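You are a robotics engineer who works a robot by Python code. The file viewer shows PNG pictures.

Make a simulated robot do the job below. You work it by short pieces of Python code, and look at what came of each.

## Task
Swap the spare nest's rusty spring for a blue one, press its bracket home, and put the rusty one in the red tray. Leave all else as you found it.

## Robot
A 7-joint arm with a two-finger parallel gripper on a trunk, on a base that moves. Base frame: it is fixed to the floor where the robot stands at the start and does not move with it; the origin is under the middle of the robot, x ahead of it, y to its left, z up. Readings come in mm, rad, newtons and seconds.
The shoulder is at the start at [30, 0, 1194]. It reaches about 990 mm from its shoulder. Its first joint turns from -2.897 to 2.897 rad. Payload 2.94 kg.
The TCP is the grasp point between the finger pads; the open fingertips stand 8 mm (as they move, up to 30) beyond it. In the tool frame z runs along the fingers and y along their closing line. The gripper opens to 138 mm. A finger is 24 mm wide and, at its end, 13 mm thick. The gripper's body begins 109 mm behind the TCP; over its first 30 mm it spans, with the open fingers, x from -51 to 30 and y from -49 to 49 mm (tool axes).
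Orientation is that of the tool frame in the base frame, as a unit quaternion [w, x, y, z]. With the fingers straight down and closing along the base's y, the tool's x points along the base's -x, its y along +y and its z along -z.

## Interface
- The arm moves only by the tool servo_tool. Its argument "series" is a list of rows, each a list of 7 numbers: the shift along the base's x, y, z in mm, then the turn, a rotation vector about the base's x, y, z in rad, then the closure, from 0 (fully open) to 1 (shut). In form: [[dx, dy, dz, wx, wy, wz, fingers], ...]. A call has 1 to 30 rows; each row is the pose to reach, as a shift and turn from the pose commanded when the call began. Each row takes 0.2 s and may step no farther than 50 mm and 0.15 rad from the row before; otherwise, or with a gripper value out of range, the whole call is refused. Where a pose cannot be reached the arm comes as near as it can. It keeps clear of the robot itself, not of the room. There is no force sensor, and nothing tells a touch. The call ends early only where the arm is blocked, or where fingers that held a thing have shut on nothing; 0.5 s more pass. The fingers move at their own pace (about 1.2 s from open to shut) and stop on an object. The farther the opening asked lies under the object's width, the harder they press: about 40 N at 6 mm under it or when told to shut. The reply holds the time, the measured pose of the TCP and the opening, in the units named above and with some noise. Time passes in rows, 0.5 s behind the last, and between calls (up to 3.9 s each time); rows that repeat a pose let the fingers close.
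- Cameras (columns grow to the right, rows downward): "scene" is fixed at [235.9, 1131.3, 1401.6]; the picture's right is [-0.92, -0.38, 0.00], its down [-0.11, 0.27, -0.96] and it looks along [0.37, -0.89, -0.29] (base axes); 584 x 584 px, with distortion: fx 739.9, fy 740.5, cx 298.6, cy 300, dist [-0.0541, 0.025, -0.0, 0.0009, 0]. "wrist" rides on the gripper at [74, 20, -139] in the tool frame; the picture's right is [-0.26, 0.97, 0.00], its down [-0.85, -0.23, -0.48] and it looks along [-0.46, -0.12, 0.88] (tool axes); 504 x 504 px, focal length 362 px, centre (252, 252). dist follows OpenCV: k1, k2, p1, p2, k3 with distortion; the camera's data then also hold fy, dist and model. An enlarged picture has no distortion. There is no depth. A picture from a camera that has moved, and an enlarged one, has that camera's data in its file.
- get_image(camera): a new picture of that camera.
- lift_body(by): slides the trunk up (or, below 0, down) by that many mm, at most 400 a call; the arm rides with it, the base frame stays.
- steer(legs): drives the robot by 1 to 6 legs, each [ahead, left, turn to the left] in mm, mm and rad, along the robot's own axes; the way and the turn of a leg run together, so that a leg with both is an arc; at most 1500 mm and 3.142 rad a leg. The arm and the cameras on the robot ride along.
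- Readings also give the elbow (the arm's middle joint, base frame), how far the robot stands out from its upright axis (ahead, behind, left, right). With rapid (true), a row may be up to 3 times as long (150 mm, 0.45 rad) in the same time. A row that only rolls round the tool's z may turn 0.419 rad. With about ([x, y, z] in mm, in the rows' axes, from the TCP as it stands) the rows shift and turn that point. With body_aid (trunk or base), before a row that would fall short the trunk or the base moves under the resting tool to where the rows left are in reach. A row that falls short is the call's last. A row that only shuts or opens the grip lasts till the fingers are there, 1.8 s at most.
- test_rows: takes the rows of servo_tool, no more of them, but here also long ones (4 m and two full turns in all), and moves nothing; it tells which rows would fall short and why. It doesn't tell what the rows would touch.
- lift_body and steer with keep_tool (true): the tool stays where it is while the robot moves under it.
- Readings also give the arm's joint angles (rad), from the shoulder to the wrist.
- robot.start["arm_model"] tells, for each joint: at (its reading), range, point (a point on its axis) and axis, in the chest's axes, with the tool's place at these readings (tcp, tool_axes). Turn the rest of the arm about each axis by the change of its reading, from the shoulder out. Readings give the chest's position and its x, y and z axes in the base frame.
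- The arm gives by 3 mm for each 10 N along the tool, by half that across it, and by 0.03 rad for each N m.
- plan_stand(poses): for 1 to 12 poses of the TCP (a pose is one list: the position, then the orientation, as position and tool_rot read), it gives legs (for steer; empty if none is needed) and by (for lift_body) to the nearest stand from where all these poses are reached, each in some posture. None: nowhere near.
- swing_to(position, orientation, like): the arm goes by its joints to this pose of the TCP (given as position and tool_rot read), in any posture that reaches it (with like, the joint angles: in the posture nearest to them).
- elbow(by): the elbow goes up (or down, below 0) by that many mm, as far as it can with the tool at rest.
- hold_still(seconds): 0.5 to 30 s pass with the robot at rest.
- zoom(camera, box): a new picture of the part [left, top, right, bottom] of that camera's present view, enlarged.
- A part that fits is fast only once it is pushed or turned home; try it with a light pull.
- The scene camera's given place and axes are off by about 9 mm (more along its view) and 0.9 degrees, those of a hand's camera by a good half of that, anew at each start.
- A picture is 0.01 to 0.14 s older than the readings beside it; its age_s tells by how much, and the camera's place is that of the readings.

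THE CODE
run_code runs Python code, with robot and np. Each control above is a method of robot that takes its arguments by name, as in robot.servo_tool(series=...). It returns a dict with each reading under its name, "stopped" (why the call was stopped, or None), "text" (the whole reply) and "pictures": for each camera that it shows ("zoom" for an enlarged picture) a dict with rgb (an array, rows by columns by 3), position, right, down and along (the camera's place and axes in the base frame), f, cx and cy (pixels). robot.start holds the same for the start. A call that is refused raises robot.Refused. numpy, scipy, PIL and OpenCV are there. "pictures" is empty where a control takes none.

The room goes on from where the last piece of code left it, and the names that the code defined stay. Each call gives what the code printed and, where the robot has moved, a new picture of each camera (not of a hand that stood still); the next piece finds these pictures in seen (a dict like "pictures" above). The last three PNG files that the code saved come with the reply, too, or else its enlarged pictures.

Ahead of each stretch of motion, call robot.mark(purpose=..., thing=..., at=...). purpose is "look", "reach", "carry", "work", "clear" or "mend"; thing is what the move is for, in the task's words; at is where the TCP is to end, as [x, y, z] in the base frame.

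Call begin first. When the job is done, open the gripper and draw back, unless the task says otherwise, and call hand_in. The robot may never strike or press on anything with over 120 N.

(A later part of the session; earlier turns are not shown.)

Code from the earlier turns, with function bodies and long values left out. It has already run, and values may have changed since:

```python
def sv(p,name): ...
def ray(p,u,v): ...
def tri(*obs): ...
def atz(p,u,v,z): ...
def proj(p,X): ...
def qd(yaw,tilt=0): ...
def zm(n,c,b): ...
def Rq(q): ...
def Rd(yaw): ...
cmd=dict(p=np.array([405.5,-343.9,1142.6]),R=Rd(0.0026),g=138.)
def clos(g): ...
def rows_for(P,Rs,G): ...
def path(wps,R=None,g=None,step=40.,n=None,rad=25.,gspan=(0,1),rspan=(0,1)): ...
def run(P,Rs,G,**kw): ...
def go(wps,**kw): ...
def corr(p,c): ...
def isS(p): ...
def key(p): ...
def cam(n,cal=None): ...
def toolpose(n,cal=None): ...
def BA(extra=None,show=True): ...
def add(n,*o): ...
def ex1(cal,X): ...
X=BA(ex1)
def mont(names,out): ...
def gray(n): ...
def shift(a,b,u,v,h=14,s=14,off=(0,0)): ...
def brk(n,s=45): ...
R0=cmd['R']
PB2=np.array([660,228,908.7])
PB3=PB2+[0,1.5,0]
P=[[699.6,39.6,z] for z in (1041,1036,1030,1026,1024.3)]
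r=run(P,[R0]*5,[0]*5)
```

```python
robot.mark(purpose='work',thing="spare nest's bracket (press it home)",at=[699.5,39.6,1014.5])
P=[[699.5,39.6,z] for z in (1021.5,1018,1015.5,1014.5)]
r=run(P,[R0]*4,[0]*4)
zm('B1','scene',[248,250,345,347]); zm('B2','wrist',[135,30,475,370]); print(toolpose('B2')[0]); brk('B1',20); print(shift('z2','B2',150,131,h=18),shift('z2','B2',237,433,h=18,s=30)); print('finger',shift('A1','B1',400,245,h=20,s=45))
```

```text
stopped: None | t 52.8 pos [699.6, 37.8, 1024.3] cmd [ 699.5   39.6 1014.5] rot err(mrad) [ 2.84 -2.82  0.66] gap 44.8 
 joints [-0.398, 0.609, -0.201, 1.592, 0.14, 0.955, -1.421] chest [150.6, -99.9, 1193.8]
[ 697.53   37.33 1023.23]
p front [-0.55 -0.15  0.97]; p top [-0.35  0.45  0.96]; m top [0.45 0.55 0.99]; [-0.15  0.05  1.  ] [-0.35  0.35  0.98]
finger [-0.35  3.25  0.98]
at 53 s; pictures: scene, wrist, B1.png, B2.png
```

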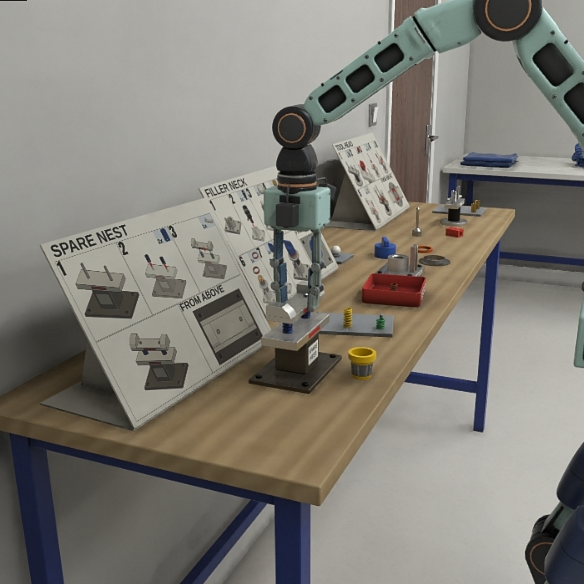

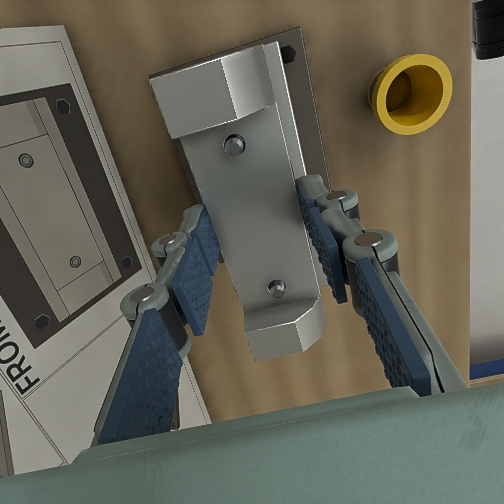

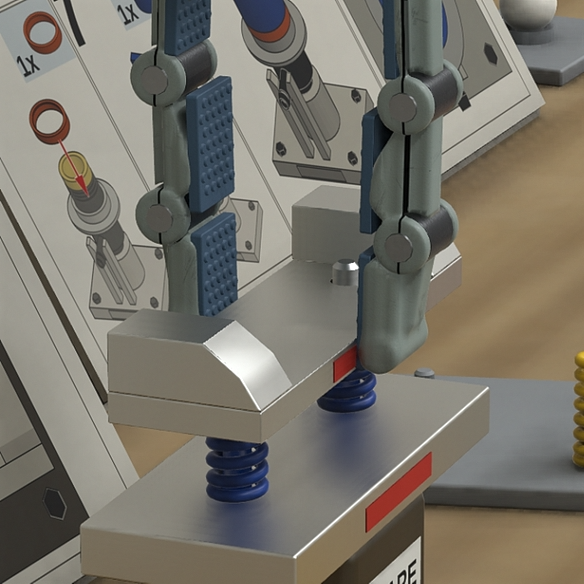

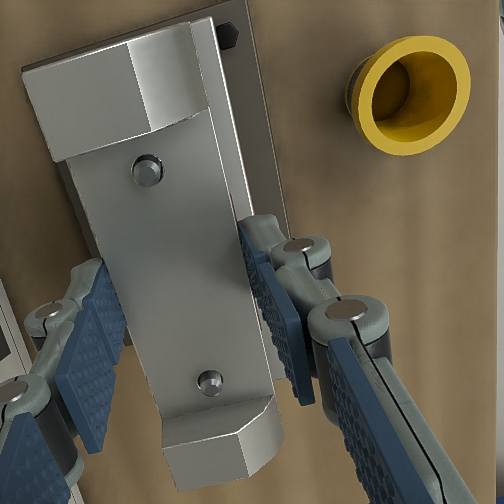

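```python
robot.mark(purpose='work',thing="spare nest's bracket (light pull to check)",at=[699.4,39.4,1027.2])
P=[[699.4,39.4,z] for z in (1019,1023.5,1026,1027.2)]
r=run(P,[R0]*4,[0]*4)
zm('C1','scene',[248,250,345,347]); zm('C2','wrist',[135,30,475,370]); print(toolpose('C2')[0]); brk('C1',20); print(shift('z2','C2',150,131,h=18),shift('z2','C2',237,433,h=18,s=30)); print('finger',shift('A1','C1',400,245,h=20,s=45))
```

```text
stopped: None | t 53.7 pos [699.6, 37.8, 1024.3] cmd [ 699.4   39.4 1027.2] rot err(mrad) [ 2.84 -2.82 -2.17] gap 44.8 
 joints [-0.398, 0.6, -0.199, 1.602, 0.136, 0.951, -1.419] chest [152.6, -97.4, 1193.3]
[ 697.52   37.3  1023.21]
p front [-0.55 -0.15  0.97]; p top [-0.45  0.45  0.96]; m top [0.45 0.55 0.99]; [ 0.15 -0.15  1.  ] [-0.35  0.25  1.  ]
finger [-0.35  3.35  0.98]
at 54 s; pictures: scene, wrist, C1.png, C2.png
```

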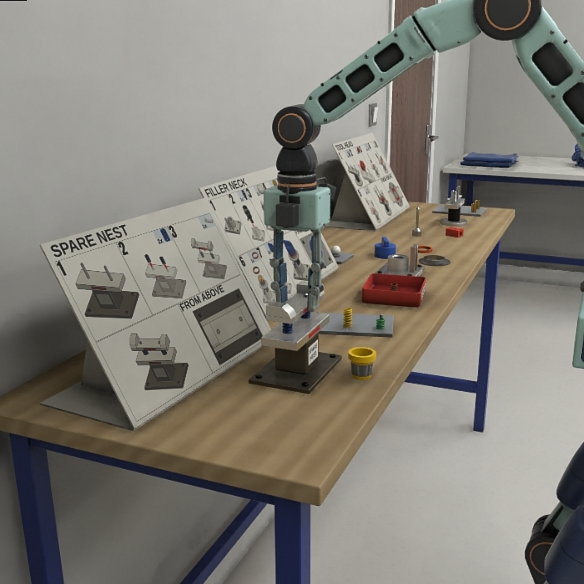

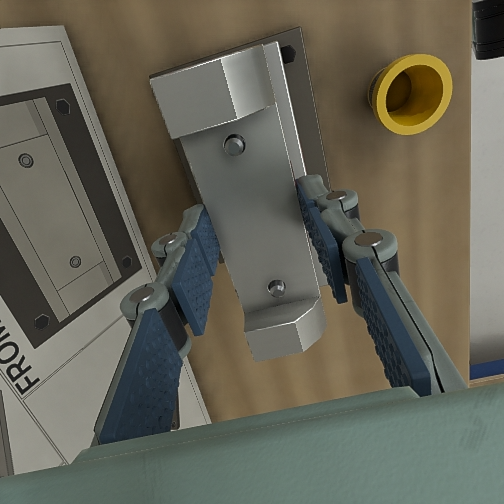

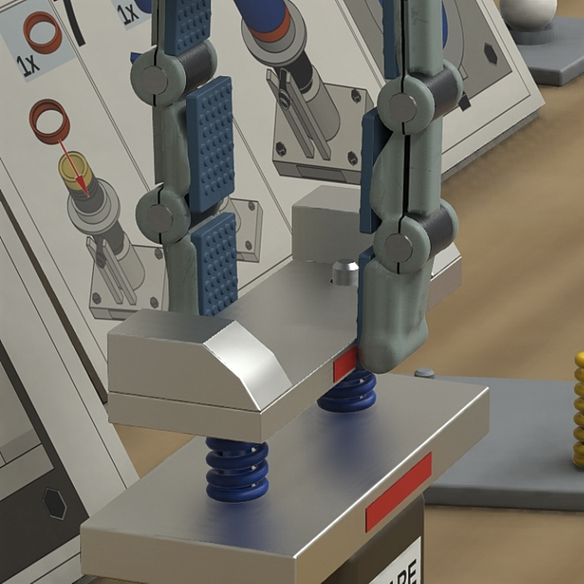

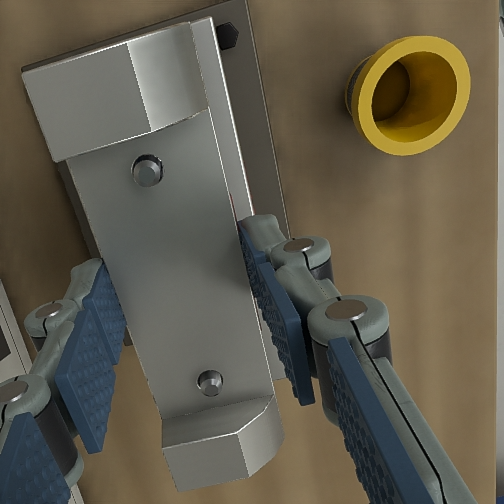

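```python
END=np.array([600,0,1150.])
robot.mark(purpose='clear',thing="spare nest's bracket",at=END.tolist())
n0=np.array([699.4,39.4,1025.0]); keep=dict(cmd); cmd.update(p=n0,g=64)
P,Rs,G=path([[699.4,39.4,1100],END],g=138,rad=40,gspan=(0.1,1)); cmd.update(keep)
r=run([n0,n0]+P,[R0]*2+Rs,[0,64]+G)
zm('D1','scene',[248,250,345,347]); brk('D1',20); zm('D2','scene',[310,255,430,375]); mont(['d3','D1'],'m1.png'); mont(['parts','D2'],'m2.png')
```

```text
stopped: None | t 56.1 pos [602.3, -2.0, 1151.4] cmd [ 600.    0. 1150.] rot err(mrad) [ 0.01 -2.83  0.66] gap 137.9 
 joints [-0.412, 0.185, -0.211, 1.831, 0.04, 1.129, -1.386] chest [153.3, -97.7, 1193.9]
p front [-0.55 -0.15  0.97]; p top [ 0.05 -0.45  0.96]; m top [0.45 0.55 0.99];
at 56 s; pictures: scene, wrist, D2.png, m1.png, m2.png
```

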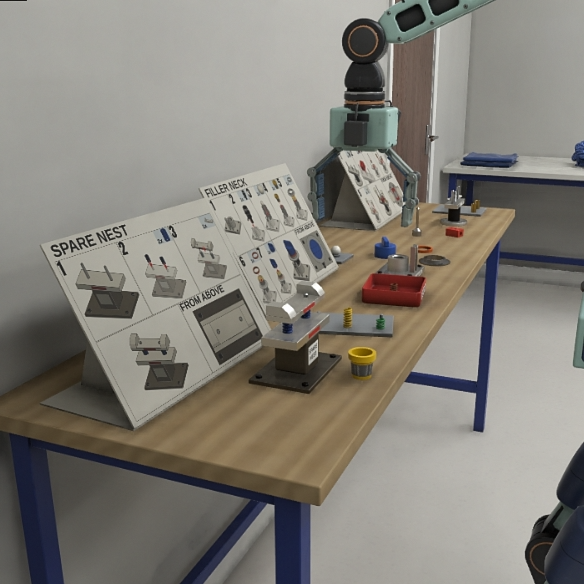

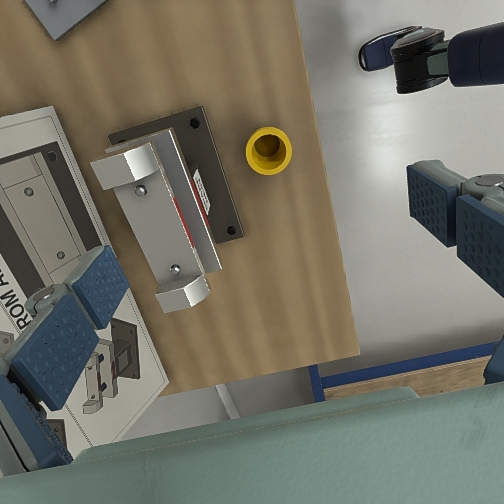

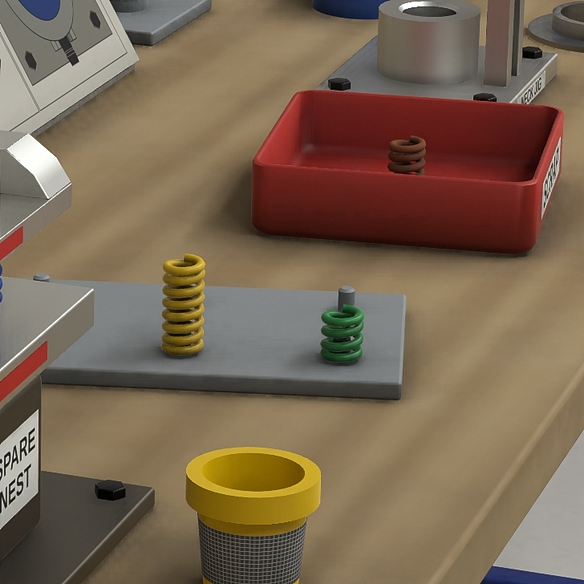

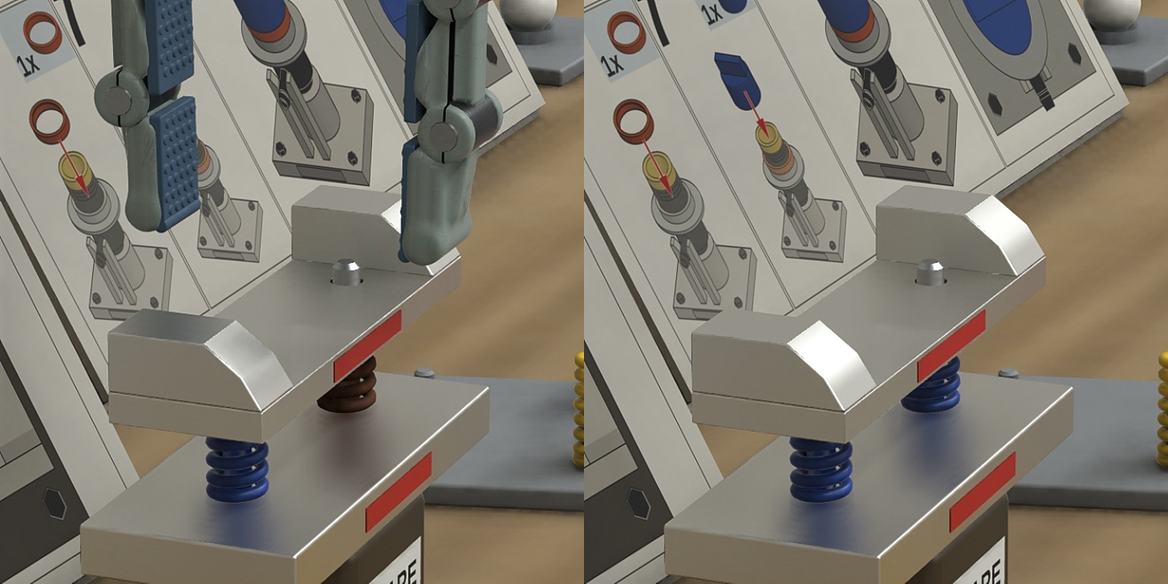

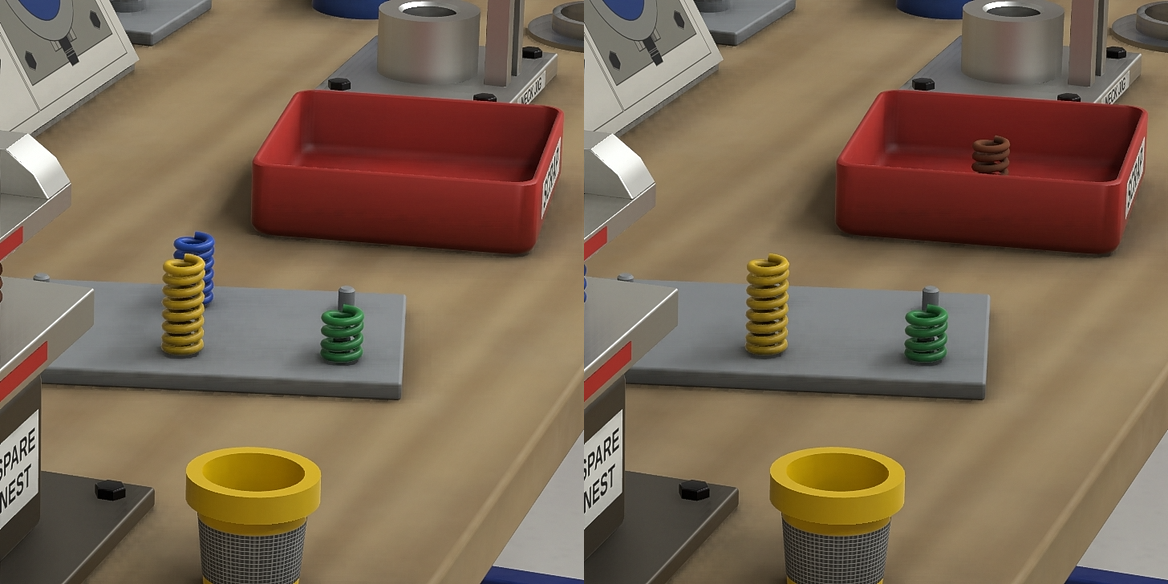

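Request:
hand_in()

```text
Handed in.
```

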